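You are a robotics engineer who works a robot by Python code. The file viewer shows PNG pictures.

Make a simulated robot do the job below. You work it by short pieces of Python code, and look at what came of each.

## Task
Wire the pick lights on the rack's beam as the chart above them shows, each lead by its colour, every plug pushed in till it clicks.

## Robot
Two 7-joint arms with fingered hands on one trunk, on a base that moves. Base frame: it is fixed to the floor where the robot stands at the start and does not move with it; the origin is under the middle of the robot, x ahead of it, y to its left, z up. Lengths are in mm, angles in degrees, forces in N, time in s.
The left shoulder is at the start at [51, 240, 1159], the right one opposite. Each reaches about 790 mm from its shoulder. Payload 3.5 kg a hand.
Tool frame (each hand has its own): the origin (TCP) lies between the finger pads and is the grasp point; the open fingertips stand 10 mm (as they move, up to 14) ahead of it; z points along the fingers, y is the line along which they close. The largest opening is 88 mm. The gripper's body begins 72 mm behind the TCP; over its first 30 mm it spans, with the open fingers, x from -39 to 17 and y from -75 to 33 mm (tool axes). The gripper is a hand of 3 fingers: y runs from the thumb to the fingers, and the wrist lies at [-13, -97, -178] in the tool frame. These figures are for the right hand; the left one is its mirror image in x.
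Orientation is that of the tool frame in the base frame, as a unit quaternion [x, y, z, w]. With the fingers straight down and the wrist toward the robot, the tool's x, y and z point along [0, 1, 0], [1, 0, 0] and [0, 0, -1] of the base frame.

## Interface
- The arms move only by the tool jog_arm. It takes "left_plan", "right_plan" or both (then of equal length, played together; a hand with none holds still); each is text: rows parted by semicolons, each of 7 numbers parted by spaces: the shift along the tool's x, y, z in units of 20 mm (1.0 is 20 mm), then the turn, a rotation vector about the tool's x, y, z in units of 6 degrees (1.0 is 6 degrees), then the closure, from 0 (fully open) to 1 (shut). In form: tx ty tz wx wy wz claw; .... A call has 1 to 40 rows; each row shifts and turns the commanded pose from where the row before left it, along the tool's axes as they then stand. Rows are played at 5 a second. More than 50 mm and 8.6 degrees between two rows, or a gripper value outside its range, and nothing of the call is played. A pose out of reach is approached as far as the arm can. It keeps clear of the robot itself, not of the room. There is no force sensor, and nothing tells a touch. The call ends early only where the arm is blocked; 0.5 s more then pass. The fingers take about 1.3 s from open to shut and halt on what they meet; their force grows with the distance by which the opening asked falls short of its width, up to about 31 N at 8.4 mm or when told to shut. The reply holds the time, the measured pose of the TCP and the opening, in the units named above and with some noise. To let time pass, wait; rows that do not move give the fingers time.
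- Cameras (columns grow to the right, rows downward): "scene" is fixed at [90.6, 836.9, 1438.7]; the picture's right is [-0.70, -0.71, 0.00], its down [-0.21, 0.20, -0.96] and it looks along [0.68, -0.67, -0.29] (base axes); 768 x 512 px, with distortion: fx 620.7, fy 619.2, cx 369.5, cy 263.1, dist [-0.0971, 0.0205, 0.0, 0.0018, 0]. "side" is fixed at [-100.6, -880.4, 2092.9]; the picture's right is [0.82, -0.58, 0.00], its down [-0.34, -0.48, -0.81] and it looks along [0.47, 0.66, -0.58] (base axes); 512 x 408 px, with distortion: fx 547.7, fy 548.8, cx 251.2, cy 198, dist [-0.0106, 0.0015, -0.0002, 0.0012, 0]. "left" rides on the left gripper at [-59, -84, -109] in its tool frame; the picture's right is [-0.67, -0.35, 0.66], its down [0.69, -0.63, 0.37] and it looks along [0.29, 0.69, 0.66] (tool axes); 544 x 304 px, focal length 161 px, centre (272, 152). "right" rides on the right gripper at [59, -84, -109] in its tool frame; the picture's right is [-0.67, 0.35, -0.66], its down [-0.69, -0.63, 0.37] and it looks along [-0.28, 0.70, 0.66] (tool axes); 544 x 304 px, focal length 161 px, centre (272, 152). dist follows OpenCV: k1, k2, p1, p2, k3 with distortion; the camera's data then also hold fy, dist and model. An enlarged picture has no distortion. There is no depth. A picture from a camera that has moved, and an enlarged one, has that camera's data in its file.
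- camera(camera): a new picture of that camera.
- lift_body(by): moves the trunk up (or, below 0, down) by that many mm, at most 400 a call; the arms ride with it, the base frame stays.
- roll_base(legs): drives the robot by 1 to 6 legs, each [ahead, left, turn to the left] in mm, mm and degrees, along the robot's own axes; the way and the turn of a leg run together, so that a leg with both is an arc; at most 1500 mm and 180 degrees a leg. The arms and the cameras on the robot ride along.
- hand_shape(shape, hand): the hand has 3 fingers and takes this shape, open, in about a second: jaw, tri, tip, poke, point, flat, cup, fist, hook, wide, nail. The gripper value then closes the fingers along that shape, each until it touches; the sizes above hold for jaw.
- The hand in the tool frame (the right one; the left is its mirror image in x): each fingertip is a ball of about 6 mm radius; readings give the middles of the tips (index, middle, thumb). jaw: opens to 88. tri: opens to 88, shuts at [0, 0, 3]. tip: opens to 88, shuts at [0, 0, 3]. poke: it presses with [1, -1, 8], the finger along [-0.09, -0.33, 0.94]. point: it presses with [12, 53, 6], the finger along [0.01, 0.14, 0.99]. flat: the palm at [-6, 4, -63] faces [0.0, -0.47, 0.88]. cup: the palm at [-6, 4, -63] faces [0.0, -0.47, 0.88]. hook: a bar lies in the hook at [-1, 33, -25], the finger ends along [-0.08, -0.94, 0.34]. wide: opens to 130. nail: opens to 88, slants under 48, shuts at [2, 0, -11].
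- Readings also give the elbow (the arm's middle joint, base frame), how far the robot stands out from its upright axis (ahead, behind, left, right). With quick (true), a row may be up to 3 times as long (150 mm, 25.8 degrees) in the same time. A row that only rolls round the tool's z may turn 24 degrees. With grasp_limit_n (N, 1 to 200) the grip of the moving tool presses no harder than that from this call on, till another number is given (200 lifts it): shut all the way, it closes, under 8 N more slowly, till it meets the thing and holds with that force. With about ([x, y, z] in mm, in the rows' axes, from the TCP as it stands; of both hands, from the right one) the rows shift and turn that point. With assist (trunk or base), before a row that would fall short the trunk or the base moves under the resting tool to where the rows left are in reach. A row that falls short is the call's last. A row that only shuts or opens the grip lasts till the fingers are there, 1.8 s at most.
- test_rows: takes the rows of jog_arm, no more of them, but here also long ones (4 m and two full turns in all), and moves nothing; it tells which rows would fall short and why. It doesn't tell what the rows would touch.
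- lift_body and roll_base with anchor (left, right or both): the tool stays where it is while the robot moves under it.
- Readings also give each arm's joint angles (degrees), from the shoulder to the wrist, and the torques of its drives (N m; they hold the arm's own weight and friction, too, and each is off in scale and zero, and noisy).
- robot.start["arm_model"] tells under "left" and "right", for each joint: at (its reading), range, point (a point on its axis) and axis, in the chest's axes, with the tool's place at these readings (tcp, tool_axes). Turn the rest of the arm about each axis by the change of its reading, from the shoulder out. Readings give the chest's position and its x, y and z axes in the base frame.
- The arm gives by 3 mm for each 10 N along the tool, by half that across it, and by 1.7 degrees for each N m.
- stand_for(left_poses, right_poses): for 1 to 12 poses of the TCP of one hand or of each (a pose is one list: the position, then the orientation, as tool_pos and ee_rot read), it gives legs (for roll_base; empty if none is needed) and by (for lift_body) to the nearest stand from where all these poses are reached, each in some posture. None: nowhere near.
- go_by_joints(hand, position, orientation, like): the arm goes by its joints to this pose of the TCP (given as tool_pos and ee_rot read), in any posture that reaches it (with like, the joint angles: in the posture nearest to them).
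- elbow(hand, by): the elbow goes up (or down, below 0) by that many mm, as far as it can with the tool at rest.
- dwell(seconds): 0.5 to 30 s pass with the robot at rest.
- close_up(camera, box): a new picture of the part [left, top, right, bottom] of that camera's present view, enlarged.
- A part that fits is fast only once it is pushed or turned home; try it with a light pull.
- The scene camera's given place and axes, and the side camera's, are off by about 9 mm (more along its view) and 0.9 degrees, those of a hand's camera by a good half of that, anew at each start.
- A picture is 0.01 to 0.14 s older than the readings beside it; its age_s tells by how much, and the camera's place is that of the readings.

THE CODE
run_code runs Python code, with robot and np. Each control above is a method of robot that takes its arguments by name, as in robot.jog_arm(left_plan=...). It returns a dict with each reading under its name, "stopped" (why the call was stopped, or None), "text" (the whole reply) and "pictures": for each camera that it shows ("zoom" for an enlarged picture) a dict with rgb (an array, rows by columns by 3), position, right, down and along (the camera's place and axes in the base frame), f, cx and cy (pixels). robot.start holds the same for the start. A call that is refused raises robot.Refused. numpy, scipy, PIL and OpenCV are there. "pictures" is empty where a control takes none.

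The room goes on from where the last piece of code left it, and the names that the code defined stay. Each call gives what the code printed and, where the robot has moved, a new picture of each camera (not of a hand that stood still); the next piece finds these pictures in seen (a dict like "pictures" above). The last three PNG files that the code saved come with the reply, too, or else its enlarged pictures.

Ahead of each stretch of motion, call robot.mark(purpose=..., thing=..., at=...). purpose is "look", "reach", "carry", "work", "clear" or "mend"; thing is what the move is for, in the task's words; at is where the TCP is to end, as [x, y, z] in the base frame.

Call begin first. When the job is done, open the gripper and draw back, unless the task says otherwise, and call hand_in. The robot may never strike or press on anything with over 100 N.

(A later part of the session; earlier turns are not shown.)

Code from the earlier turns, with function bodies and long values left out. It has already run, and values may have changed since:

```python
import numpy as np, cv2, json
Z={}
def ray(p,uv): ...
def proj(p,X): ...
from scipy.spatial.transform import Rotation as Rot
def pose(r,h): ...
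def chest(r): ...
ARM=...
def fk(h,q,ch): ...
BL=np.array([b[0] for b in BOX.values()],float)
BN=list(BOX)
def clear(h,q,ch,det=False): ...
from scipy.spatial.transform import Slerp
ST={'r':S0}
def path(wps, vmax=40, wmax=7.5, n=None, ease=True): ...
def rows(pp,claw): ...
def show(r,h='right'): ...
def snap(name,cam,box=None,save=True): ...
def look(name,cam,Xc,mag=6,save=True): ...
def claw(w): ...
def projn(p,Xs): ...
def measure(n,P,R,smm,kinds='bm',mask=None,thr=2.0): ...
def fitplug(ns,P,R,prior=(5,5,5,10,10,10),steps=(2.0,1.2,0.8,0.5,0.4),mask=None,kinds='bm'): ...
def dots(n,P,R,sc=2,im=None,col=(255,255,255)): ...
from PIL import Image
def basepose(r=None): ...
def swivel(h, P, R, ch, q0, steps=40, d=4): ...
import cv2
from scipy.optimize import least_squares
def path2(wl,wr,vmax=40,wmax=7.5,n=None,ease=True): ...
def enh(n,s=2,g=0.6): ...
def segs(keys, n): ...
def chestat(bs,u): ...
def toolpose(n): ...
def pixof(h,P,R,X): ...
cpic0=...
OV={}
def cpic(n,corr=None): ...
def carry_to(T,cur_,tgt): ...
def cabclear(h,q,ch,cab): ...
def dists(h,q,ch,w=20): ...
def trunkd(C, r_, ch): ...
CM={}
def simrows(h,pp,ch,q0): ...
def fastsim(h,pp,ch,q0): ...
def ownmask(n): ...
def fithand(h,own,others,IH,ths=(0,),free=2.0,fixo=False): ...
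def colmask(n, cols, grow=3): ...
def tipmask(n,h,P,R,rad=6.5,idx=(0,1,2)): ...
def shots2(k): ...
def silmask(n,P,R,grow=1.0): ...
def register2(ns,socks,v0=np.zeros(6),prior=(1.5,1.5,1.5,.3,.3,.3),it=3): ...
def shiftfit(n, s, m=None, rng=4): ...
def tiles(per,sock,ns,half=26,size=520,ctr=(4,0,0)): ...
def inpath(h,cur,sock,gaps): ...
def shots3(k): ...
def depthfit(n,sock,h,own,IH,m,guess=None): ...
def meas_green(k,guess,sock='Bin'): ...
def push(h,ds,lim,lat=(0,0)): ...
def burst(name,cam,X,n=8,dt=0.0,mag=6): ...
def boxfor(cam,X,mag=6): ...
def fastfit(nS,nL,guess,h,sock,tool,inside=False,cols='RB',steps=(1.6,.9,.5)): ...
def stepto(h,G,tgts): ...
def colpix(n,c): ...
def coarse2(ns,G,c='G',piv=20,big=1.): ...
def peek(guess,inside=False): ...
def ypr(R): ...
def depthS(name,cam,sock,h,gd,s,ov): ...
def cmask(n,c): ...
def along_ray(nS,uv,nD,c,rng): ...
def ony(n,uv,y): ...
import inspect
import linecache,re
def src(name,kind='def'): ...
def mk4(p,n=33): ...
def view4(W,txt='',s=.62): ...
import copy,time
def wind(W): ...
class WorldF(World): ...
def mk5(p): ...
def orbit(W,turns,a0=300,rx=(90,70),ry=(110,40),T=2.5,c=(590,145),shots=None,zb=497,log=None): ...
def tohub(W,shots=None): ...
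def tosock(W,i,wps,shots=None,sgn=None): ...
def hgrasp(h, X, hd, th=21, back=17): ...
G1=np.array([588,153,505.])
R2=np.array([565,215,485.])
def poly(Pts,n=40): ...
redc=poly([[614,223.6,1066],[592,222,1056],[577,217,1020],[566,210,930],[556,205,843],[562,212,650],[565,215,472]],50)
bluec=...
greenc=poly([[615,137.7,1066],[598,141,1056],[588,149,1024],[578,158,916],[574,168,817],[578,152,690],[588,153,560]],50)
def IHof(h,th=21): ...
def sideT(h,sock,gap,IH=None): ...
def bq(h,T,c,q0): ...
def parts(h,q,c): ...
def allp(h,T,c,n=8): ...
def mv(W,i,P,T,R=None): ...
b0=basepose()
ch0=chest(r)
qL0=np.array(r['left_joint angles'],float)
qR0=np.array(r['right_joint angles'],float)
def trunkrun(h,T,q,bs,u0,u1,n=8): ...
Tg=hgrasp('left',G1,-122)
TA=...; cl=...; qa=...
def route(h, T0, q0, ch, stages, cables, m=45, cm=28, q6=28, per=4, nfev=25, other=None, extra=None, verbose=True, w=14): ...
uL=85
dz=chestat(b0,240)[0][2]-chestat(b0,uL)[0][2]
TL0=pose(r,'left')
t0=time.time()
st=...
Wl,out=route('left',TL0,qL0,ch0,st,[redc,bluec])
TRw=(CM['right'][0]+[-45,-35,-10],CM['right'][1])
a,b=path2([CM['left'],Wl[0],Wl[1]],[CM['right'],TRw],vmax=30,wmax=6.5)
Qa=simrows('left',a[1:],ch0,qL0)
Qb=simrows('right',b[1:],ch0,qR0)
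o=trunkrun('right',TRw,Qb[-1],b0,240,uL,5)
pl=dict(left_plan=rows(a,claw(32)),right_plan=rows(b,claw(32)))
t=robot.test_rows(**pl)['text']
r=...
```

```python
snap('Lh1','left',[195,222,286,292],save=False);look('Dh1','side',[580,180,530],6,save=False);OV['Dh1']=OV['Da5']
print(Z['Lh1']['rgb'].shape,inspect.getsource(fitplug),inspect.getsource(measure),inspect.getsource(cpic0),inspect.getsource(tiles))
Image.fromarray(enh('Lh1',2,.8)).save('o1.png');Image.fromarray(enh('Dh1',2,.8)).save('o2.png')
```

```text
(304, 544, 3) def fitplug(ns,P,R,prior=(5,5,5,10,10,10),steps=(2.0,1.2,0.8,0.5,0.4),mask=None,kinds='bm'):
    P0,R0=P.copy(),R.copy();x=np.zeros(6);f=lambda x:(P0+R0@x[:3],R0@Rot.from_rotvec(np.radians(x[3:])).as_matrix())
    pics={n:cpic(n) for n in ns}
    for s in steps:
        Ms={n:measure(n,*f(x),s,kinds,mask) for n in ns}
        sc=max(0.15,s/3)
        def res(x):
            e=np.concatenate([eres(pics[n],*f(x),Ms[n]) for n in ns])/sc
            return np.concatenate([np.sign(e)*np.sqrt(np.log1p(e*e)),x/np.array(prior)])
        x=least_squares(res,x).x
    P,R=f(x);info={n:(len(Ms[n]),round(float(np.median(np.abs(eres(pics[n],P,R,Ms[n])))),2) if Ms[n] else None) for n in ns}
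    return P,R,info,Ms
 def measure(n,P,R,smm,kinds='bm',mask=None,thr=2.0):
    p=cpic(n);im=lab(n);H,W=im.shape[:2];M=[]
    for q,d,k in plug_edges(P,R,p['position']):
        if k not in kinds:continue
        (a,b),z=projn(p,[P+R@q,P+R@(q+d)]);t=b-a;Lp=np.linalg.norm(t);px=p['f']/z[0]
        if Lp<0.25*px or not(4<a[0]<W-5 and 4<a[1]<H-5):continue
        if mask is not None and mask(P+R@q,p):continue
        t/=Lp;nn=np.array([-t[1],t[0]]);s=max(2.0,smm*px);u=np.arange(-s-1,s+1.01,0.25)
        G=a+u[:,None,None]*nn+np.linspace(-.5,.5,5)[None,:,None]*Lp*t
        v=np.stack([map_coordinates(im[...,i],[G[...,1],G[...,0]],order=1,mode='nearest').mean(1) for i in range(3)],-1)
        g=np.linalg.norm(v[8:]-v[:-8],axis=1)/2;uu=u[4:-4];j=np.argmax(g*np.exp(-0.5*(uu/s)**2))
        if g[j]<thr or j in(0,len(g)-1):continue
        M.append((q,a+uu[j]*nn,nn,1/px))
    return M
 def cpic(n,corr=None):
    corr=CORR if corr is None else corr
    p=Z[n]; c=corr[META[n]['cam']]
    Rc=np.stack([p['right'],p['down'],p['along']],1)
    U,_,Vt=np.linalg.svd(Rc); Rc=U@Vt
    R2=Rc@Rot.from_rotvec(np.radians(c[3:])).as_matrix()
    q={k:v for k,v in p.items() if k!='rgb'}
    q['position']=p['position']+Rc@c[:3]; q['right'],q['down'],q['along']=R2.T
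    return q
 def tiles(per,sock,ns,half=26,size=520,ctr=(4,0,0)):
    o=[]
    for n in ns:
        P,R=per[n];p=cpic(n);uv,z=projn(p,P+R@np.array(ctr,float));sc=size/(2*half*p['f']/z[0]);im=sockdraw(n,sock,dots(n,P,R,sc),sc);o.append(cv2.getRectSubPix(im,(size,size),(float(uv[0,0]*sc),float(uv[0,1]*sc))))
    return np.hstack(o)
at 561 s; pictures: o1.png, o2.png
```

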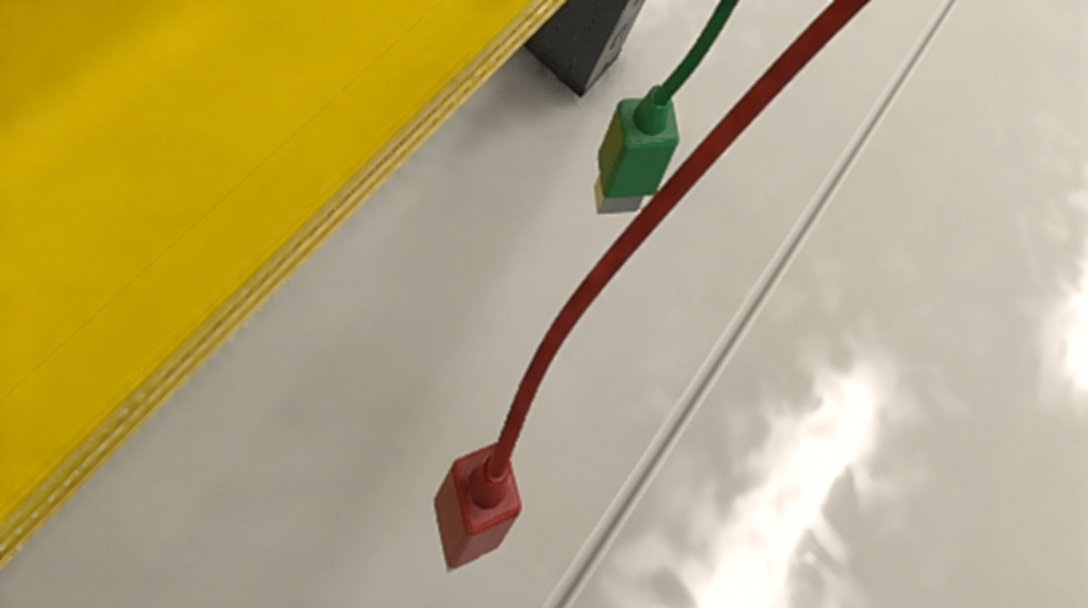

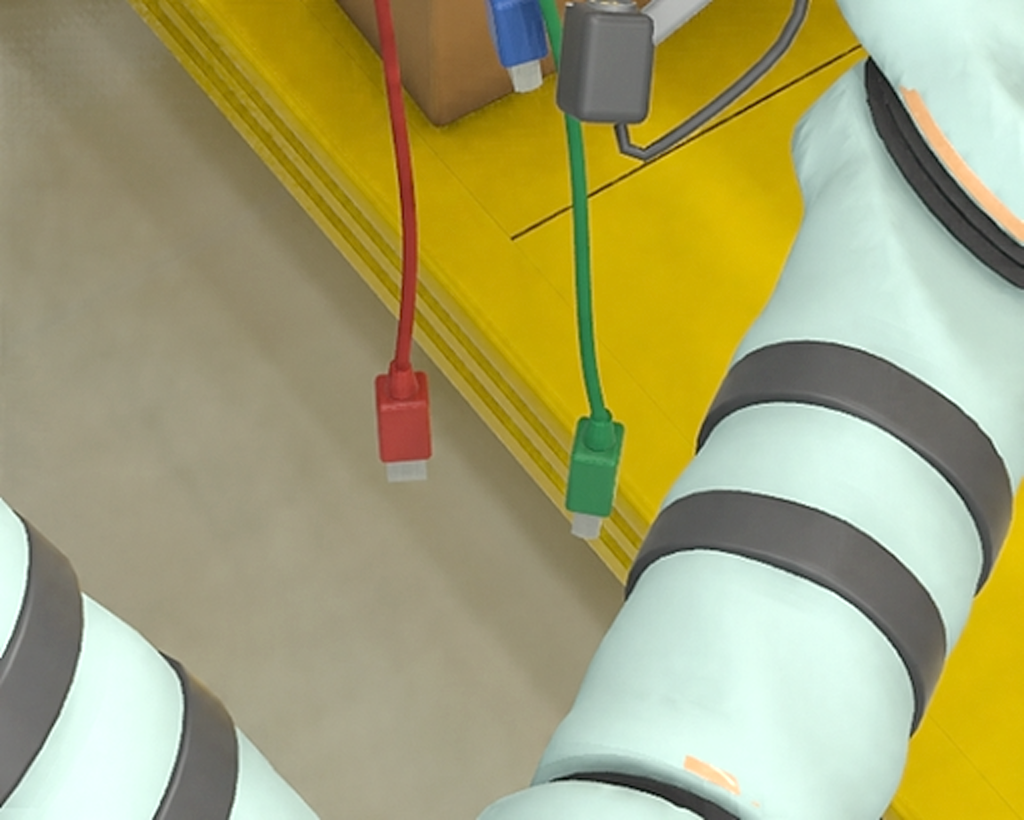

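```python
def tri(obs):
    A=np.zeros((3,3));b=np.zeros(3);rs_=[ray(cpic(n),np.array(u,float)) for n,u in obs]
    for o,d in rs_:M=np.eye(3)-np.outer(d,d);A+=M;b+=M@o
    X=np.linalg.solve(A,b);return X,[round(float(np.linalg.norm(np.cross(X-o,d))),1) for o,d in rs_]
hf=lambda u,v:((u-.5)/2,(v-.5)/2)
nG=tri([('Lh1',hf(659,96)),('Dh1',hf(601,415))]);nR=tri([('Lh1',hf(495,470)),('Dh1',hf(402,367))]);print(nG,nR)
def tilesP(items,half=30,size=400,ctr=(-10,0,0)):
    o=[]
    for n,P,R in items:
        p=cpic(n);uv,z=projn(p,P+R@np.array(ctr,float));sc=size/(2*half*p['f']/z[0]);o.append(cv2.getRectSubPix(dots(n,P,R,sc),(size,size),(float(uv[0,0]*sc),float(uv[0,1]*sc))))
    return np.hstack(o)
def hangR(wide,tilt=(0,0)):
    a=np.radians(wide);z=np.array([np.cos(a),np.sin(a),0]);x=np.array([0,0,-1.]);return Rot.from_rotvec([tilt[0],tilt[1],0],degrees=True).as_matrix()@np.stack([x,np.cross(z,x),z],1)
def desc(P,R):return 'front %s axis %s wide %.1f'%(P.round(1).tolist(),R[:,0].round(3).tolist(),np.degrees(np.arctan2(R[1,2],R[0,2])))
FP={}
for k,nk_,wd in (('G',nG[0],55),('R',nR[0],-32)):
    for n in ('Lh1','Dh1'):
        R0=hangR(wd);P0=nk_+R0[:,0]*35.5;P0,R0=coarse2([n],(P0,R0),k) if 0 else (P0,R0)
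        P_,R_,info,_=fitplug([n],P0,R0,prior=(4,4,4,15,8,8),steps=(4,3,2,1.2,.8,.5),kinds='bmk');FP[k,n]=(P_,R_);print(k,info,desc(P_,R_))
Image.fromarray(tilesP([(n,*FP[k,n]) for k in 'GR' for n in ('Lh1','Dh1')])).save('o1.png')
```

```text
(array([589.88, 147.97, 552.83]), [0.2, 0.2]) (array([567.87, 221.46, 516.17]), [0.4, 0.4])
G {'Lh1': (106, 0.13)} front [587.6, 146.9, 513.0] axis [-0.074, 0.043, -0.996] wide 46.5
G {'Dh1': (97, 0.14)} front [587.4, 150.3, 517.0] axis [-0.066, 0.076, -0.995] wide 48.0
R {'Lh1': (89, 0.1)} front [567.5, 219.1, 478.4] axis [0.002, -0.054, -0.999] wide -30.9
R {'Dh1': (99, 0.14)} front [567.6, 220.5, 481.8] axis [0.005, -0.031, -0.999] wide -32.9
at 561 s; pictures: o1.png
```

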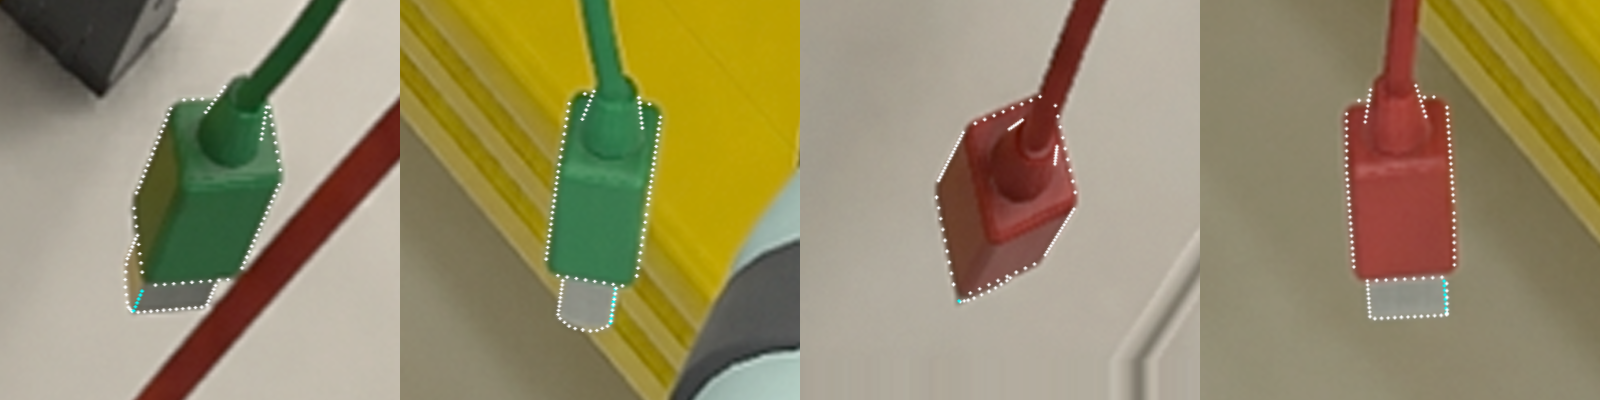

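```python
o,d=ray(cpic('Dh1'),np.array(hf(441,124)));print('carton corner',o+d*(301-o[2])/d[2])
G1=np.array([587.5,149,515.]);R2=np.array([567.5,220,480.])
redc=poly([[614,223.6,1066],[592,222,1056],[577,217,1020],[566,210,930],[556,205,843],[566,212,700],[570,218,600],[568,221,516],[567.5,220,467]],50)
qL=np.array(r['left_joint angles'],float);o=trunkrun('left',CM['left'],qL,b0,240,uL,7);print([(clear('left',q,c,True),round(cabclear('left',q,c,redc))) for c,q,ok in o]);print(dz)
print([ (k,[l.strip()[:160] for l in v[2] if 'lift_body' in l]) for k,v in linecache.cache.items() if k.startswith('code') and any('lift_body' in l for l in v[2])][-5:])
```

```text
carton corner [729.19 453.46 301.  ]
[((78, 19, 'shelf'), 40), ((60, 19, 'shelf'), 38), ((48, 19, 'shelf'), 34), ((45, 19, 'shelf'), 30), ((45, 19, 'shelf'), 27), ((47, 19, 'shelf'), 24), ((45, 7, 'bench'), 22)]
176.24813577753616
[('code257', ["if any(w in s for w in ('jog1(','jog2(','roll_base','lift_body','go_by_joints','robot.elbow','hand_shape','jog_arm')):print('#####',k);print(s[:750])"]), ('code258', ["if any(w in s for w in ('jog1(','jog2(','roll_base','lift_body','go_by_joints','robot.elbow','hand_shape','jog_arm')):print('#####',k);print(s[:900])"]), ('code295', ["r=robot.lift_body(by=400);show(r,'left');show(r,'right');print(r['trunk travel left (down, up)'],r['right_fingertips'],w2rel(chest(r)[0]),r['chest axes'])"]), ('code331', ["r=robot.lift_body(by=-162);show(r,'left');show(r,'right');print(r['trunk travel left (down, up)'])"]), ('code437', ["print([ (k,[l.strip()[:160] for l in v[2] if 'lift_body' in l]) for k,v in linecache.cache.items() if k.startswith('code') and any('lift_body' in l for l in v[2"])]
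at 561 s; pictures: none, as the robot has not moved
```

```python
robot.mark(purpose='reach',thing='free plug of the green lead',at=[576,255,640])
r=robot.lift_body(by=-155);show(r,'left');show(r,'right');print(r['trunk travel left (down, up)'],chest(r)[0],chestat(b0,85)[0],basepose())
print([np.degrees(Rot.from_matrix(pose(r,h)[1]@CM[h][1].T).as_rotvec()).round(1) for h in ('left','right')])
```

```text
t 563.2 stopped None | left [576.3 255.9 654. ] open 31.8 q [78.2, 62.4, -99.7, 93.4, 11.0, 40.9, 100.5] elbow [457.8, 606.0, 917.1] clear (33, 7, 'bench')
t 563.2 stopped None | right [564.5  62.1 895.6] open 31.0 q [25.9, 45.8, -21.6, 115.8, -2.7, 54.1, 36.7] elbow [299.1, -269.6, 758.7] clear (116, 12, 'shelf')
[-85.0, 369.0] [184.1 168.5 991.8] [187.11 168.57 986.76] [105.9 168.    0.4]
[array([0.1, 0.3, 0.1]), array([ 0.1,  0.3, -0. ])]
at 563 s; pictures: scene, right, left, side
```

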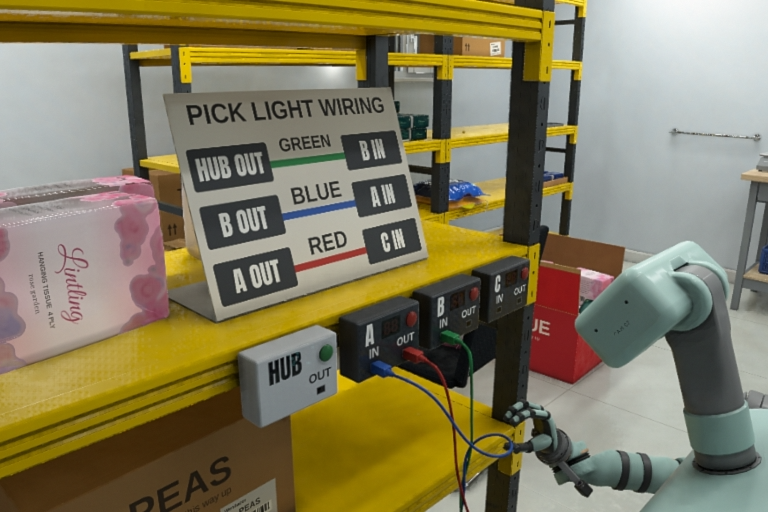

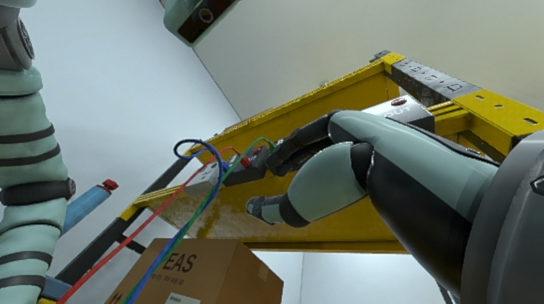

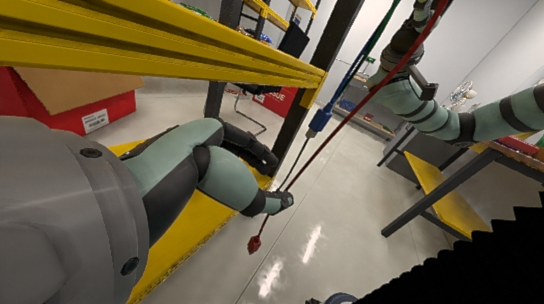

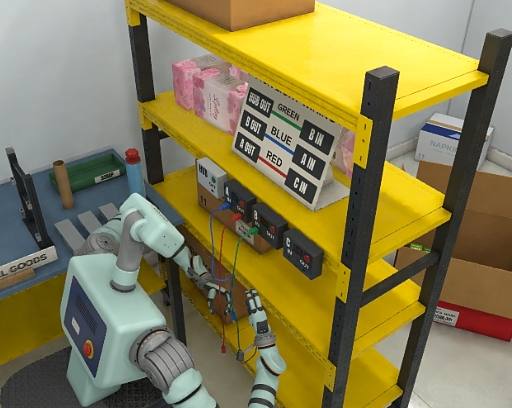

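```python
for h in CM:CM[h]=(CM[h][0]+[0,0,-155],CM[h][1])
cl=chest(r);qL=np.array(r['left_joint angles'],float)
def pgrasp(h,P,R,hd,back=17,th=21,off=0,al=0):
    # tool pose for the plug (P,R), narrow pinch, fingers heading near hd; off: held back along the approach
    a=np.array([np.cos(np.radians(hd)),np.sin(np.radians(hd)),0]);zz=R[:,2]*np.sign(R[:,2]@a);zz=Rot.from_rotvec(-R[:,0]*al,degrees=True).apply(zz);t=np.radians(th)
    z=zz*np.cos(t)+R[:,0]*np.sin(t);y=np.cross(zz,R[:,0])*(1 if h=='left' else -1);Rt=np.stack([np.cross(y,z),y,z],1)
    return P-R[:,0]*back-Rt@[0,0,3]-zz*off,Rt
PG,RG,info,_=fitplug(['Lh1','Dh1'],*FP['G','Dh1'],prior=(4,4,4,15,8,8),steps=(2,1.2,.8,.5),kinds='bmk');print(info,desc(PG,RG))
Tg=pgrasp('left',PG,RG,-130,al=2);print(Tg,hgrasp('left',PG,-131)[1])
Tp=pgrasp('left',PG,RG,-130,off=26,al=2)
st=[('w',hgrasp('left',[622,228,560],-122,21),.004,.01),('w',pgrasp('left',PG,RG,-130,off=52,al=6),.03,.05),('w',Tp,None,None),('w',Tg,None,None)]
Wl,out=route('left',CM['left'],qL,cl,st,[redc,bluec],m=42)
print(pixof('left',*Tp,PG),pixof('left',*Tp,PG-RG[:,0]*25))
```

```text
{'Lh1': (105, 0.13), 'Dh1': (97, 0.15)} front [587.0, 149.5, 517.8] axis [-0.08, 0.047, -0.996] wide 47.1
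(array([590.32, 150.77, 535.7 ]), array([[ 0.16,  0.75, -0.64],
       [ 0.31, -0.65, -0.69],
       [-0.94, -0.09, -0.34]])) [[ 0.24  0.75 -0.61]
 [ 0.27 -0.66 -0.7 ]
 [-0.93  0.   -0.36]]
   [79, 52, -103, 83, 17, 33, 111] [601, 227, 598] z [-0.49, -0.78, -0.39] el [479, 564, 885] (41, 12, 'shelf') [12, 104]
   [80, 41, -109, 70, 23, 28, 123] [625, 200, 544] z [-0.46, -0.8, -0.4] el [497, 513, 863] (43, 12, 'shelf') [29, 110]
   [75, 39, -104, 66, 19, 34, 114] [618, 194, 539] z [-0.47, -0.8, -0.38] el [485, 511, 840] (54, 5, 'bench') [24, 114]
   [71, 36, -101, 61, 15, 42, 105] [611, 188, 534] z [-0.48, -0.8, -0.36] el [474, 504, 819] (57, 5, 'bench') [23, 121]
   [74, 31, -105, 53, 9, 53, 106] [609, 179, 535] z [-0.56, -0.75, -0.35] el [483, 478, 818] (49, 12, 'drinks') [27, 119]
   [75, 26, -108, 42, 3, 64, 105] [607, 170, 535] z [-0.64, -0.69, -0.34] el [486, 447, 812] (33, 12, 'drinks') [32, 116]
   [75, 26, -107, 46, 4, 60, 105] [599, 161, 535] z [-0.64, -0.69, -0.34] el [486, 450, 813] (45, 12, 'drinks') [25, 105]
   [75, 27, -107, 49, 6, 57, 106] [590, 151, 536] z [-0.64, -0.69, -0.34] el [486, 452, 814] (57, 12, 'drinks') [18, 95]
(array([290.95, 193.4 ]), np.float64(171.11419622427508)) (array([302.36, 177.12]), np.float64(158.52406972451664))
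at 563 s; pictures: none, as the robot has not moved
```

```python
sl=Slerp([0,1],Rot.from_matrix([CM['left'][1],Tp[1]]))
pp=path([CM['left'],(np.array([614,238,595.]),sl(.1).as_matrix()),(np.array([624,200,545.]),sl(.45).as_matrix()),Tp],vmax=16,wmax=4)
Qs=simrows('left',pp[1:],cl,qL);print(len(pp)-1,[(clear('left',q,cl,True)[0],round(cabclear('left',q,cl,redc)),round(q[5])) for q in Qs],Qs[-1].round())
pl=dict(left_plan=rows(pp,claw(31)));t=robot.test_rows(**pl)['text']
if 'fall short' not in t and min(clear('left',q,cl) for q in Qs)>25:
    robot.mark(purpose='reach',thing='free plug of the green lead',at=Tp[0].round().tolist())
    r=robot.jog_arm(**pl);show(r,'left');CM['left']=pp[-1];print(chest(r)[0],(pose(r,'left')[0]-Tp[0]).round(1),r['left_fingertips'])
    look('Lh2','left',PG-RG[:,0]*14,5,save=False);look('Dh2','side',PG,6,save=False);OV['Dh2']=OV['Da5']
    Image.fromarray(enh('Lh2',2,.8)).save('o1.png');Image.fromarray(enh('Dh2',2,.8)).save('o2.png')
else:print(t[:500])
```

```text
13 [(33, 25, 43), (34, 30, 45), (28, 34, 47), (24, 32, 49), (24, 31, 51), (28, 29, 53), (34, 27, 56), (34, 26, 59), (28, 27, 61), (24, 29, 63), (25, 29, 64), (30, 30, 64), (33, 32, 64)] [  75.   26. -106.   42.    2.   64.  106.]
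every row is in reach
left fingertips at the last pose, as now bent (base frame): [[620.0, 155.0, 536.0], [622.0, 159.0, 522.0], [588.0, 186.0, 536.0]]
at 563 s; pictures: scene, side
```

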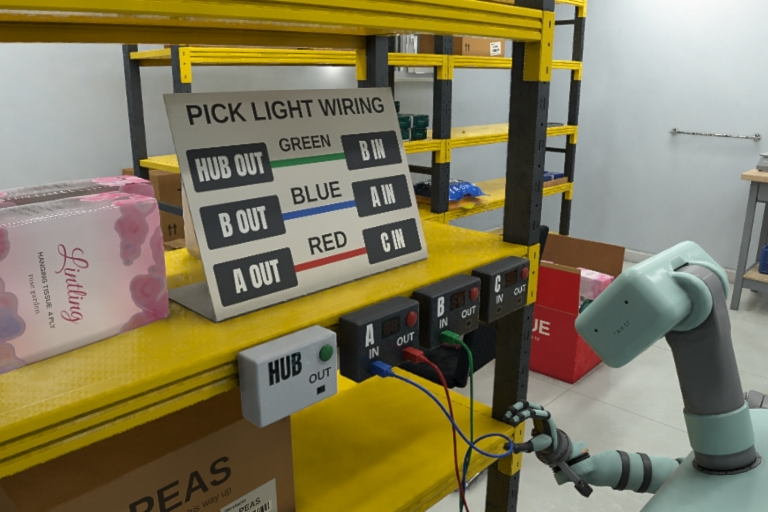

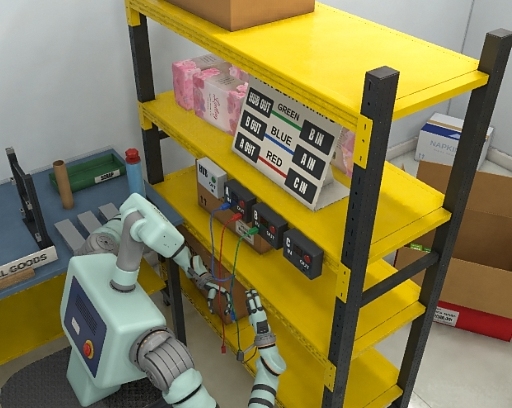

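```python
BL[BN.index('drinks')]=[727,445,301]
for mid1,mid2,s1,s2 in (([606,234,590.],[618,198,543.],.0,.3),([603,236,590.],[616,198,543.],0,.2)):
    R1=Rot.from_rotvec([0,0,4],degrees=True).as_matrix()@sl(s1).as_matrix()
    pp=path([CM['left'],(np.array(mid1),R1),(np.array(mid2),sl(s2).as_matrix()),Tp],vmax=16,wmax=4)
    Qs=simrows('left',pp[1:],cl,qL);print(len(pp)-1,[(clear('left',q,cl,True),round(cabclear('left',q,cl,redc))) for q in Qs],Qs[-1].round())
```

```text
12 [((32, 7, 'bench'), 24), ((31, 7, 'bench'), 27), ((30, 6, 'bench'), 30), ((25, 5, 'bench'), 25), ((21, 5, 'bench'), 21), ((24, 5, 'bench'), 19), ((36, 5, 'bench'), 18), ((50, 12, 'drinks'), 19), ((48, 12, 'drinks'), 22), ((51, 12, 'drinks'), 26), ((58, 12, 'drinks'), 29), ((58, 11, 'shelf'), 32)] [  75.   26. -107.   42.    2.   64.  106.]
12 [((32, 7, 'bench'), 24), ((30, 7, 'bench'), 27), ((29, 6, 'bench'), 29), ((24, 5, 'bench'), 25), ((19, 5, 'bench'), 21), ((23, 5, 'bench'), 18), ((34, 5, 'bench'), 16), ((50, 5, 'bench'), 17), ((52, 12, 'drinks'), 20), ((53, 12, 'drinks'), 24), ((59, 12, 'drinks'), 29), ((58, 11, 'shelf'), 32)] [  75.   26. -107.   42.    2.   64.  106.]
at 563 s; pictures: none, as the robot has not moved
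```

```python
st=[('w',hgrasp('left',[612,225,590],-122,21),.003,.01),('w',hgrasp('left',[622,198,535],-122,21),.003,.01),('w',Tp,None,None)]
Wl,out=route('left',CM['left'],qL,cl,st,[redc,bluec],m=42,cm=25,verbose=False)
pp=path([CM['left']]+Wl,vmax=16,wmax=4)
Qs=simrows('left',pp[1:],cl,qL);print(len(pp)-1,[(clear('left',q,cl,True),round(cabclear('left',q,cl,redc))) for q in Qs],Qs[-1].round(),[w[0].round() for w in Wl])
pl=dict(left_plan=rows(pp,claw(31)));t=robot.test_rows(**pl)['text']
if 'fall short' not in t and min(clear('left',q,cl) for q in Qs)>29 and min(cabclear('left',q,cl,redc) for q in Qs)>14:
    robot.mark(purpose='reach',thing='free plug of the green lead',at=Tp[0].round().tolist())
    r=robot.jog_arm(**pl);show(r,'left');CM['left']=pp[-1];print(chest(r)[0],(pose(r,'left')[0]-Tp[0]).round(1),r['left_fingertips'])
    look('Lh2','left',PG-RG[:,0]*14,5,save=False);look('Dh2','side',PG,6,save=False);OV['Dh2']=OV['Da5']
    Image.fromarray(enh('Lh2',2,.8)).save('o1.png');Image.fromarray(enh('Dh2',2,.8)).save('o2.png')
else:print(t[:500])
```

```text
16 [((33, 7, 'bench'), 24), ((34, 7, 'bench'), 27), ((36, 6, 'bench'), 29), ((36, 5, 'bench'), 26), ((38, 5, 'bench'), 23), ((42, 5, 'bench'), 22), ((45, 12, 'shelf'), 21), ((43, 12, 'shelf'), 21), ((42, 12, 'shelf'), 20), ((42, 12, 'shelf'), 21), ((43, 12, 'shelf'), 22), ((45, 12, 'shelf'), 24), ((47, 12, 'shelf'), 27), ((51, 11, 'shelf'), 28), ((56, 11, 'shelf'), 30), ((58, 11, 'shelf'), 32)] [  75.   25. -108.   42.    4.   64.  105.] [array([617., 223., 544.]), array([620., 196., 546.]), array([607., 170., 535.])]
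t 567.6 stopped None | left [606.9 172.1 534.7] open 32.4 q [75.5, 27.5, -107.6, 45.5, 3.6, 62.0, 105.7] elbow [488.3, 457.4, 815.8] clear (57, 11, 'shelf')
[185.9 168.8 990.7] [-0.5  1.7 -0.6] [[-5.3, 22.8, 3.6], [9.7, 21.6, 2.8], [-0.1, -21.2, 1.3]]
at 568 s; pictures: scene, left, side, o1.png, o2.png
```

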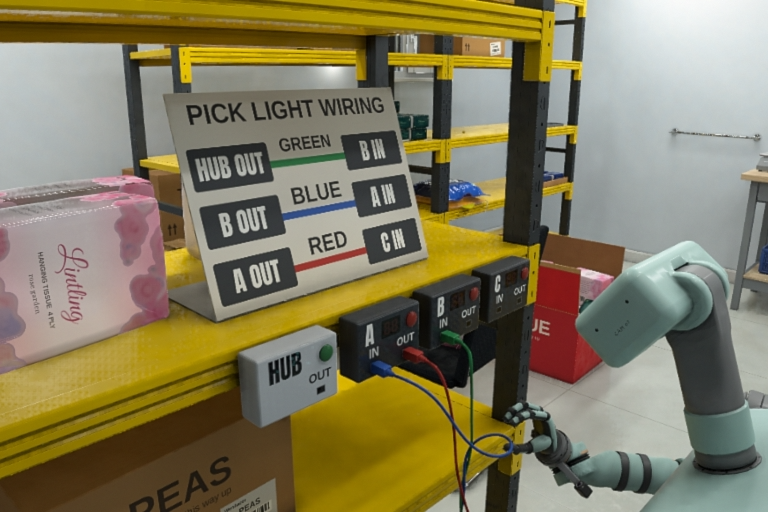

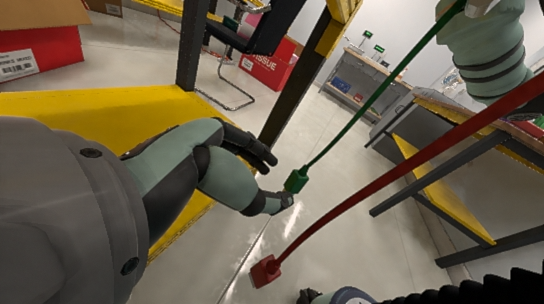

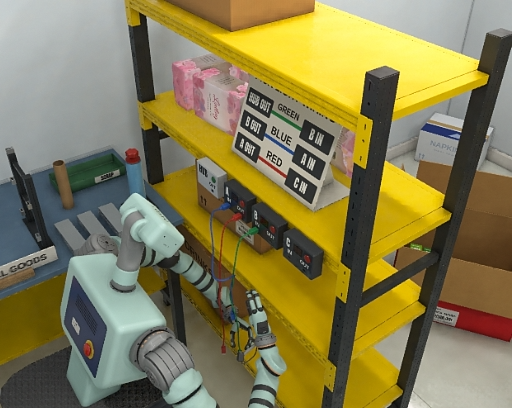

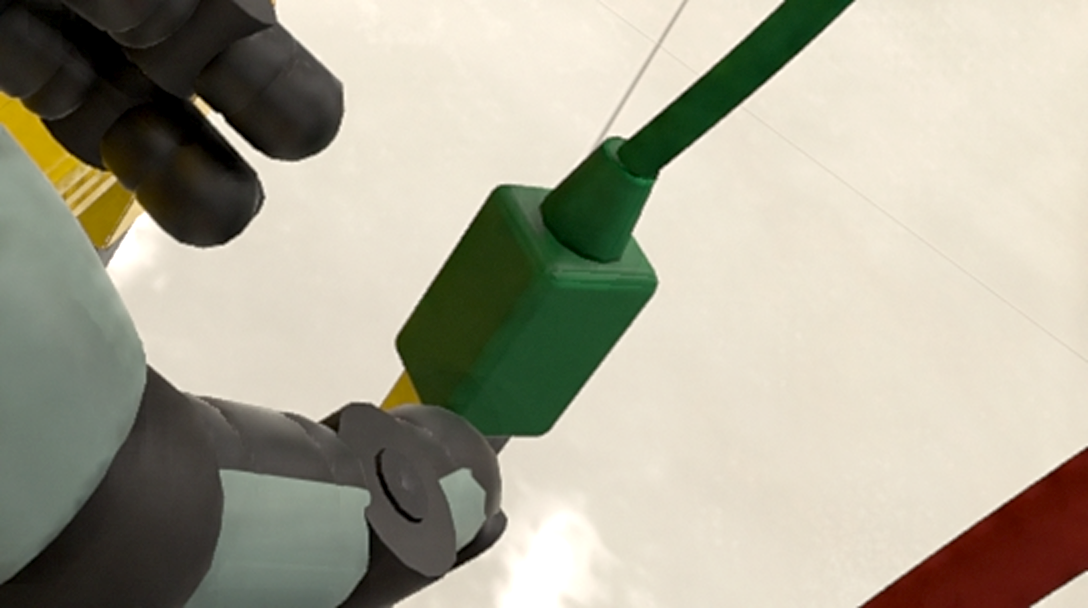

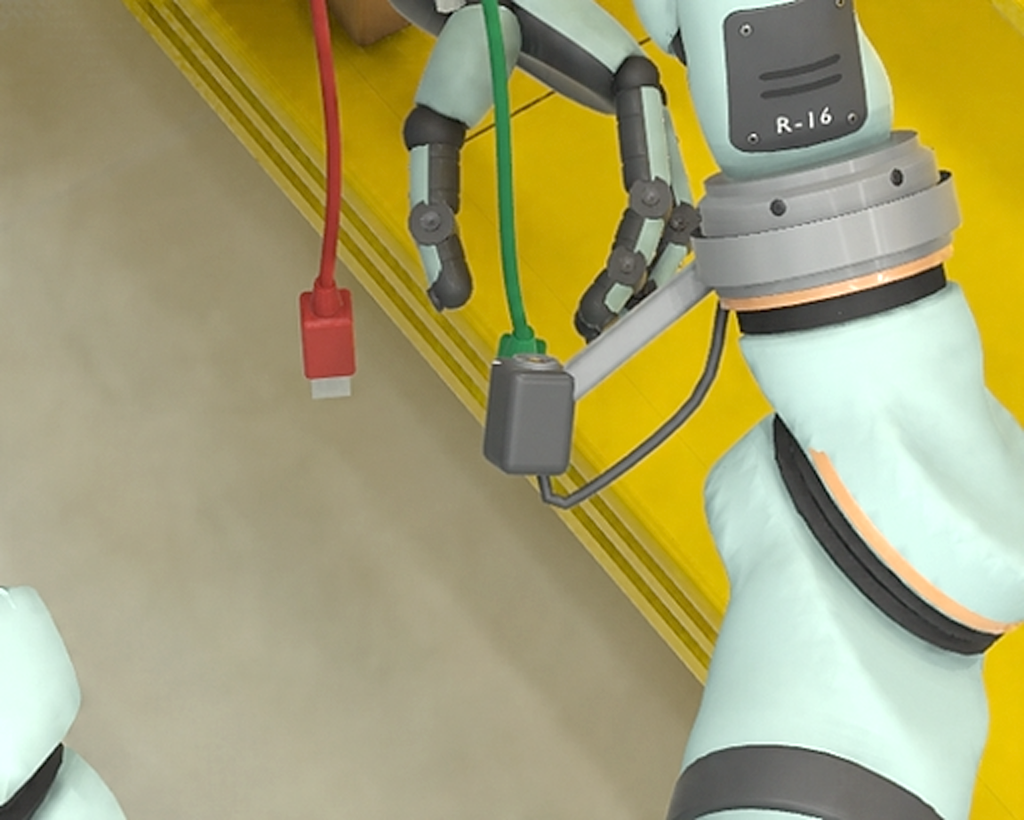

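```python
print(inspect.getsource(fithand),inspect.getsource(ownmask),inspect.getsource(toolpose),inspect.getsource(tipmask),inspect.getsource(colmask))
TL=toolpose('Lh2');print(TL[0],CM['left'][0])
mk=lambda X,p:False
m_=tipmask('Lh2','left',*TL,7.5,(2,))
for pri in ((4,4,4,15,8,8),):
    P_,R_,info,_=fitplug(['Lh2'],PG,RG,prior=pri,steps=(3,2,1.2,.8,.5,.3),kinds='bk',mask=lambda X,p:m_(*proj(p,X)));print(info,desc(P_,R_))
    print('in tool',(TL[1].T@(P_-TL[0])).round(1),'expected',(Tp[1].T@(PG-Tp[0])).round(1))
Image.fromarray(tilesP([('Lh2',P_,R_),('Lh2',PG,RG),('Dh1',P_,R_)],size=500)).save('o1.png')
```

```text
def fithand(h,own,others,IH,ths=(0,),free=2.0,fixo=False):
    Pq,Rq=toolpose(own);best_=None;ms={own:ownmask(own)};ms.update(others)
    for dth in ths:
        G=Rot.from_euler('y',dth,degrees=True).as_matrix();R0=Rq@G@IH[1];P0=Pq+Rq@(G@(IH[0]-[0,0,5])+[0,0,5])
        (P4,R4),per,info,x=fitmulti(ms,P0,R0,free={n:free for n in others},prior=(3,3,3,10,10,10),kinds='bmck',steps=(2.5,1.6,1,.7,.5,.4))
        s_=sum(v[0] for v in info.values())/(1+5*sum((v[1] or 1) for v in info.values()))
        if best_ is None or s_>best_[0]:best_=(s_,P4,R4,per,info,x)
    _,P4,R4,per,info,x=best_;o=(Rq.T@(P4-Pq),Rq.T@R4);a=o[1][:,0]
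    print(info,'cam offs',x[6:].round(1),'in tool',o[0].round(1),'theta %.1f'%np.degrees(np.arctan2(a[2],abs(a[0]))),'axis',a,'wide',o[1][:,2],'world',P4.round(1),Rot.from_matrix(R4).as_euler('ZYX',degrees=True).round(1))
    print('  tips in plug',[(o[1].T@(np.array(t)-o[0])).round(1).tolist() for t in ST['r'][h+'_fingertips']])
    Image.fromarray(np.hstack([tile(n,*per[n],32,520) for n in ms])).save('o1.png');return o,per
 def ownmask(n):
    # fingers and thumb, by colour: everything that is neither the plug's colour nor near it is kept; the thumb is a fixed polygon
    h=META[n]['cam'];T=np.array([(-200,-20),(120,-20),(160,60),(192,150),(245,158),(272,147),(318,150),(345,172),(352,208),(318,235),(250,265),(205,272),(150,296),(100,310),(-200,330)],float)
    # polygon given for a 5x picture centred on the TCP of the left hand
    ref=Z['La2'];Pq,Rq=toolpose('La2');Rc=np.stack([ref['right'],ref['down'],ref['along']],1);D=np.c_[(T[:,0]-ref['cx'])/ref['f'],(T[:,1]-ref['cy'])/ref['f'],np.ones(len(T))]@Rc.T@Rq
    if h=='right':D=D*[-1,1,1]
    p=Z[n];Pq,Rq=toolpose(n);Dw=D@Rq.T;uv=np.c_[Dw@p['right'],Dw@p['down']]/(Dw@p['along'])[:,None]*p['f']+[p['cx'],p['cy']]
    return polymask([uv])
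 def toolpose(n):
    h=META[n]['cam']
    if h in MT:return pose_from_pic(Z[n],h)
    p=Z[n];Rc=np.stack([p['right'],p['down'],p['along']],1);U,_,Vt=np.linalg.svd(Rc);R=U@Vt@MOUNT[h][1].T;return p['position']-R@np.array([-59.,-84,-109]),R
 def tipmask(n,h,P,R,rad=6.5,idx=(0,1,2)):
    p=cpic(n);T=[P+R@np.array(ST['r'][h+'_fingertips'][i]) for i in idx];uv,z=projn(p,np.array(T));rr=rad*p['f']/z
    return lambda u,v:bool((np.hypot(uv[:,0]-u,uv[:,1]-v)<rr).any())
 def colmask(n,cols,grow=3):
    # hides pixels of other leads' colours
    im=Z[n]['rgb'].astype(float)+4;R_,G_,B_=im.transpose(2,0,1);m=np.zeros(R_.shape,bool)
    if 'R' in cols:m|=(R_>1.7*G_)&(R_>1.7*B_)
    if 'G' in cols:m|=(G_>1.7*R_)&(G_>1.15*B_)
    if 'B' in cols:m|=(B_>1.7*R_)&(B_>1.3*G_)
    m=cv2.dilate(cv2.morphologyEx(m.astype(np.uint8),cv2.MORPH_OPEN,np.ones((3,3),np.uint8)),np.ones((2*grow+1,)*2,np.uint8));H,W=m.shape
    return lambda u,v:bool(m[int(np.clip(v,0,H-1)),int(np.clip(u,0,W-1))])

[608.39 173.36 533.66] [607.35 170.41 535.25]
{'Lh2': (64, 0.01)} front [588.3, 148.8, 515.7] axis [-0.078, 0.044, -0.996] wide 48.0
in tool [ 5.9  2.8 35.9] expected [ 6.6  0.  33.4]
at 568 s; pictures: o1.png
```

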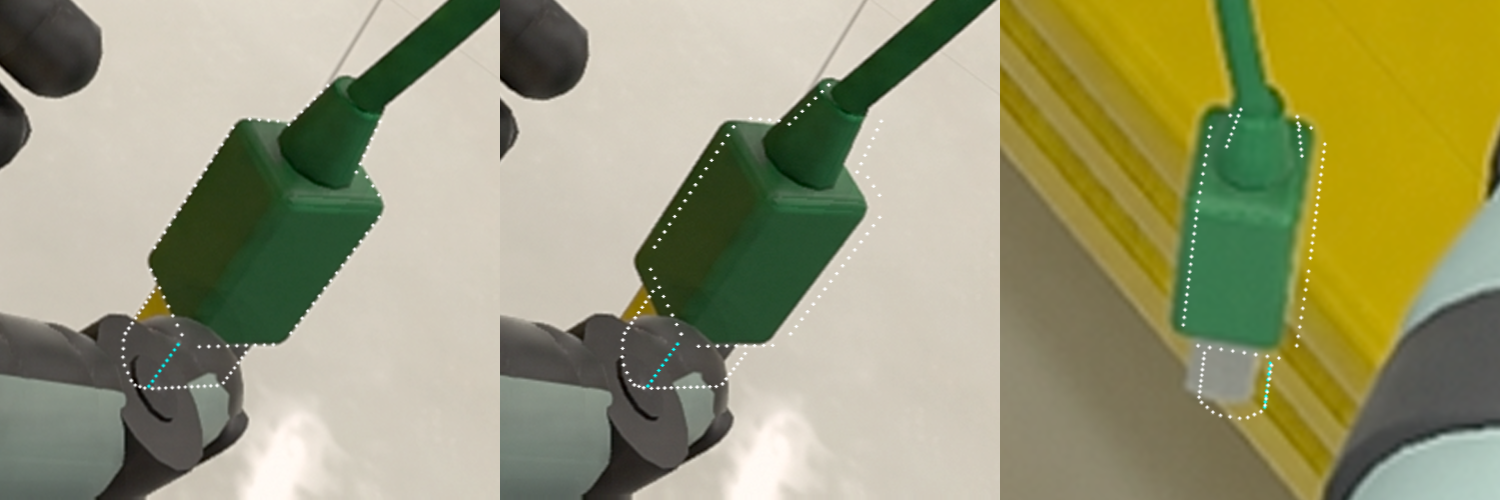

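```python
Tg=pgrasp('left',P_,R_,-130,al=1);Tc=carry_to(Tg,TL,CM['left']) 
rel=(TL[1].T@(Tg[0]-TL[0]),TL[1].T@Tg[1]);Tc=(CM['left'][0]+CM['left'][1]@rel[0],CM['left'][1]@rel[1]);print(rel[0].round(1),Rot.from_matrix(rel[1]).as_rotvec(degrees=True).round(1),Tc[0].round(1))
pp=path([CM['left'],Tc],n=4)
robot.mark(purpose='reach',thing='free plug of the green lead',at=Tc[0].round().tolist())
r=robot.jog_arm(left_plan=rows(pp,np.linspace(claw(31),claw(26),len(pp))[1:]));show(r,'left');CM['left']=pp[-1];print(r['left_fingertips'])
def own(name,h,Xt=(4,0,4),mag=5):
    P,R=pose(ST['r'],h);look(name,h,P+R@(np.array(Xt)*[1 if h=='left' else -1,1,1]),mag,save=False);return toolpose(name)
TL=own('Lh3','left');om=ownmask('Lh3');m_=tipmask('Lh3','left',*TL,7.5,(2,))
P3,R3,info,_=fitplug(['Lh3'],P_,R_,prior=(3,3,3,2,2,2),steps=(3,2,1.2,.8,.5,.3),kinds='bk',mask=lambda X,p:m_(*proj(p,X)));print(info,desc(P3,R3),'in tool',(TL[1].T@(P3-TL[0])).round(1),IHof('left')[0])
look('Dh3','side',PG,6,save=False);OV['Dh3']=OV['Da5']
Image.fromarray(tilesP([('Lh3',P3,R3),('Dh3',P3,R3)],40,size=600)).save('o1.png')
```

```text
[-10.    2.5  26.8] [-0.3  0.   0.7] [590.5 147.2 535.3]
t 568.6 stopped None | left [589.7 150.1 534.1] open 27.4 q [75.0, 27.5, -105.8, 51.0, 5.6, 55.7, 105.2] elbow [485.6, 455.2, 812.2] clear (69, 11, 'shelf')
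[[-4.6, 18.7, 3.2], [9.0, 18.5, 2.8], [0.1, -19.6, 2.3]]
{'Lh3': (56, 0.04)} front [587.2, 146.9, 516.0] axis [-0.057, -0.055, -0.997] wide 49.5 in tool [15.1  1.5 10.6] [15.87  0.    9.09]
at 569 s; pictures: scene, left, side, o1.png
```

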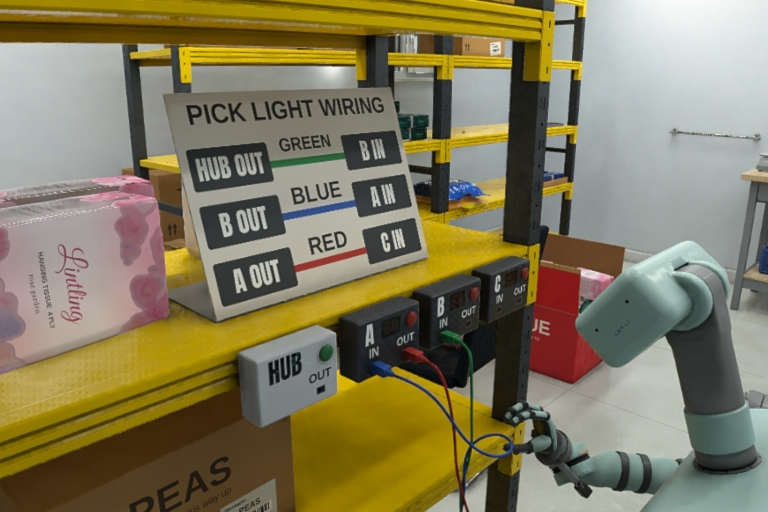

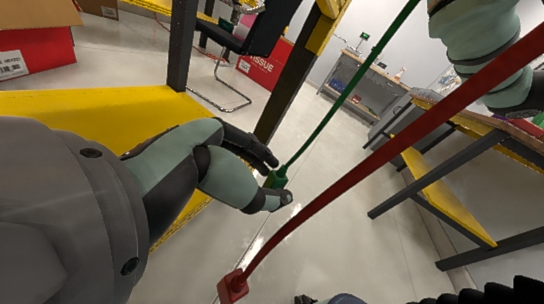

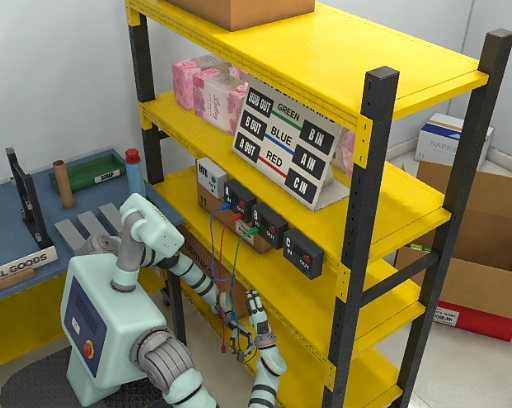

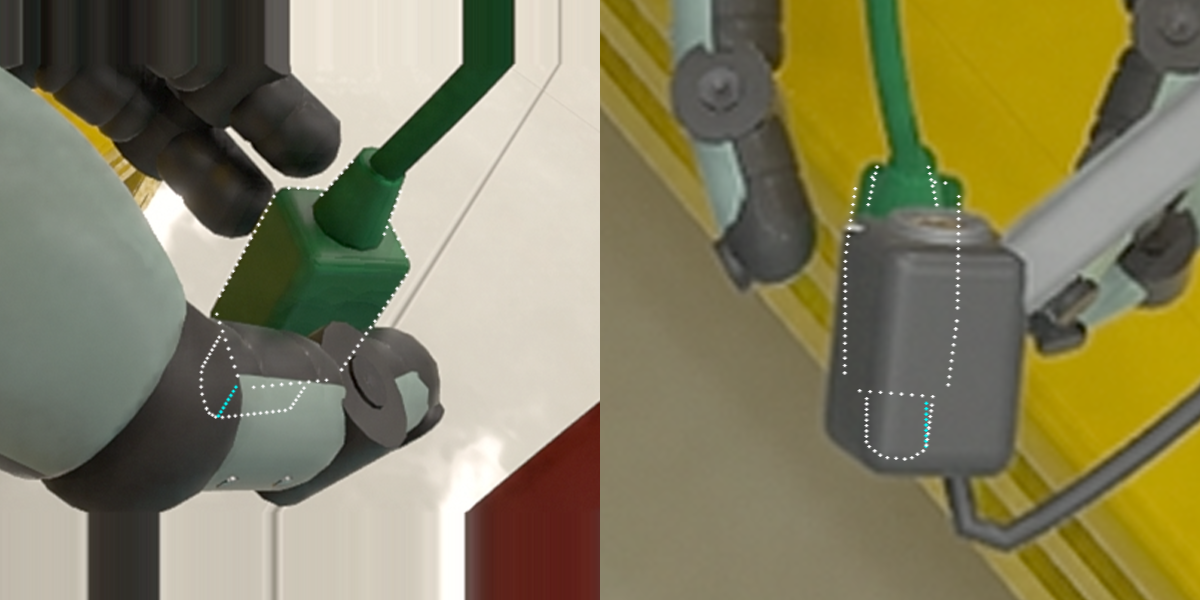

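```python
def darkmask(n,grow=4):
    im=cv2.GaussianBlur(Z[n]['rgb'],(0,0),1).astype(float)+4;mx=im.max(2);mn=im.min(2);R_,G_,B_=im.transpose(2,0,1)
    m=((mx-mn)<0.2*mx)&(mx<135)|((G_>R_)&(G_<1.25*R_)&(B_>R_)&(mx<190))
    m=cv2.dilate(cv2.morphologyEx(m.astype(np.uint8),cv2.MORPH_OPEN,np.ones((5,5),np.uint8)),np.ones((2*grow+1,)*2,np.uint8));H,W=m.shape
    return lambda u,v:bool(m[int(np.clip(v,0,H-1)),int(np.clip(u,0,W-1))])
def intool(n,h,P,R):
    T=toolpose(n);o=(T[1].T@(P-T[0]),T[1].T@R);a=o[1][:,0]
    print('in tool',o[0].round(1),'theta %.1f'%np.degrees(np.arctan2(a[2],abs(a[0]))),'axis y %.3f wide y %.3f'%(a[1],o[1][1,2]),'tips in plug',[(o[1].T@(np.array(t)-o[0])).round(1).tolist() for t in ST['r'][h+'_fingertips']]);return o
dm=darkmask('Lh3')
P3,R3,info,_=fitplug(['Lh3'],P_,R_,prior=(3,3,3,2,2,2),steps=(3,2,1.2,.8,.5,.3),kinds='bk',mask=lambda X,p:dm(*proj(p,X)));print(info,desc(P3,R3));intool('Lh3','left',P3,R3);intool('Lh3','left',P_,R_)
Image.fromarray(tilesP([('Lh3',P3,R3),('Dh3',P3,R3)],30,size=600)).save('o1.png')
```

```text
{'Lh3': (40, 0.04)} front [587.0, 148.6, 515.9] axis [-0.067, 0.026, -0.997] wide 48.8
in tool [15.7  0.2  9.7] theta 21.3 axis y 0.018 wide y 0.004 tips in plug [[-20.9, -18.9, -1.3], [-8.4, -18.5, 4.0], [-17.6, 19.4, 1.1]]
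in tool [16.1  1.   8.7] theta 21.0 axis y -0.001 wide y 0.017 tips in plug [[-21.3, -17.7, -1.9], [-8.7, -17.4, 3.3], [-17.2, 20.7, -0.1]]
at 569 s; pictures: o1.png
```

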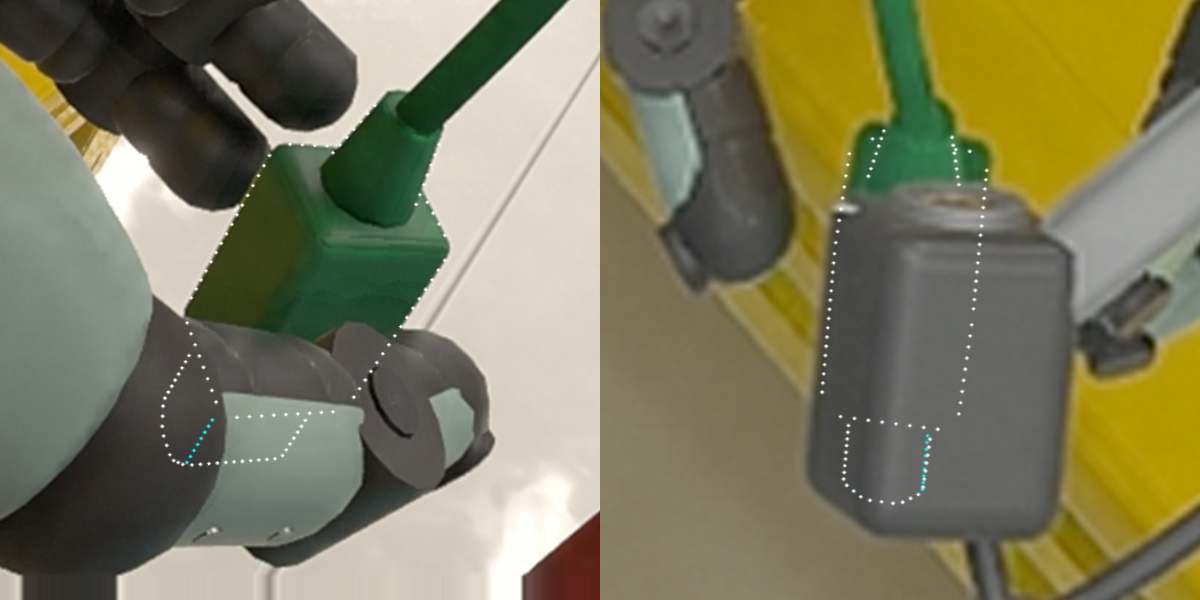

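```python
r=robot.jog_arm(left_plan='0 0 0 0 0 0 1',grasp_limit_n=14);show(r,'left');print(r['left_fingertips'])
def ownfit(name,h,IH,kinds='bk',show_=True):
    T=own(name,h);dm=darkmask(name);P0=T[0]+T[1]@IH[0];R0=T[1]@IH[1]
    P,R,info,_=fitplug([name],P0,R0,prior=(3,3,3,4,6,4),steps=(3,2,1.2,.8,.5,.3),kinds=kinds,mask=lambda X,p:dm(*proj(p,X)));print(info,desc(P,R));o=intool(name,h,P,R)
    if show_:Image.fromarray(tilesP([(name,P,R)],30,size=600)).save('o1.png')
    return o
T3=toolpose('Lh3');IHG=ownfit('Lh4','left',(T3[1].T@(P3-T3[0]),T3[1].T@R3))
```

```text
t 569.9 stopped None | left [589.8 150.3 534.3] open 9.6 q [75.0, 27.5, -105.8, 51.0, 5.6, 55.8, 105.1] elbow [485.6, 455.2, 812.2] clear (69, 11, 'shelf')
[[-4.5, 9.4, 3.3], [9.5, 11.3, 3.2], [0.5, -12.0, 2.2]]
{'Lh4': (26, 0.03)} front [587.9, 149.0, 517.1] axis [-0.079, 0.001, -0.997] wide 49.3
in tool [14.9  0.5  8.6] theta 22.8 axis y 0.027 wide y -0.002 tips in plug [[-19.7, -9.4, -2.7], [-6.8, -11.0, 2.9], [-16.1, 12.1, 0.3]]
at 570 s; pictures: scene, left, side, o1.png
```

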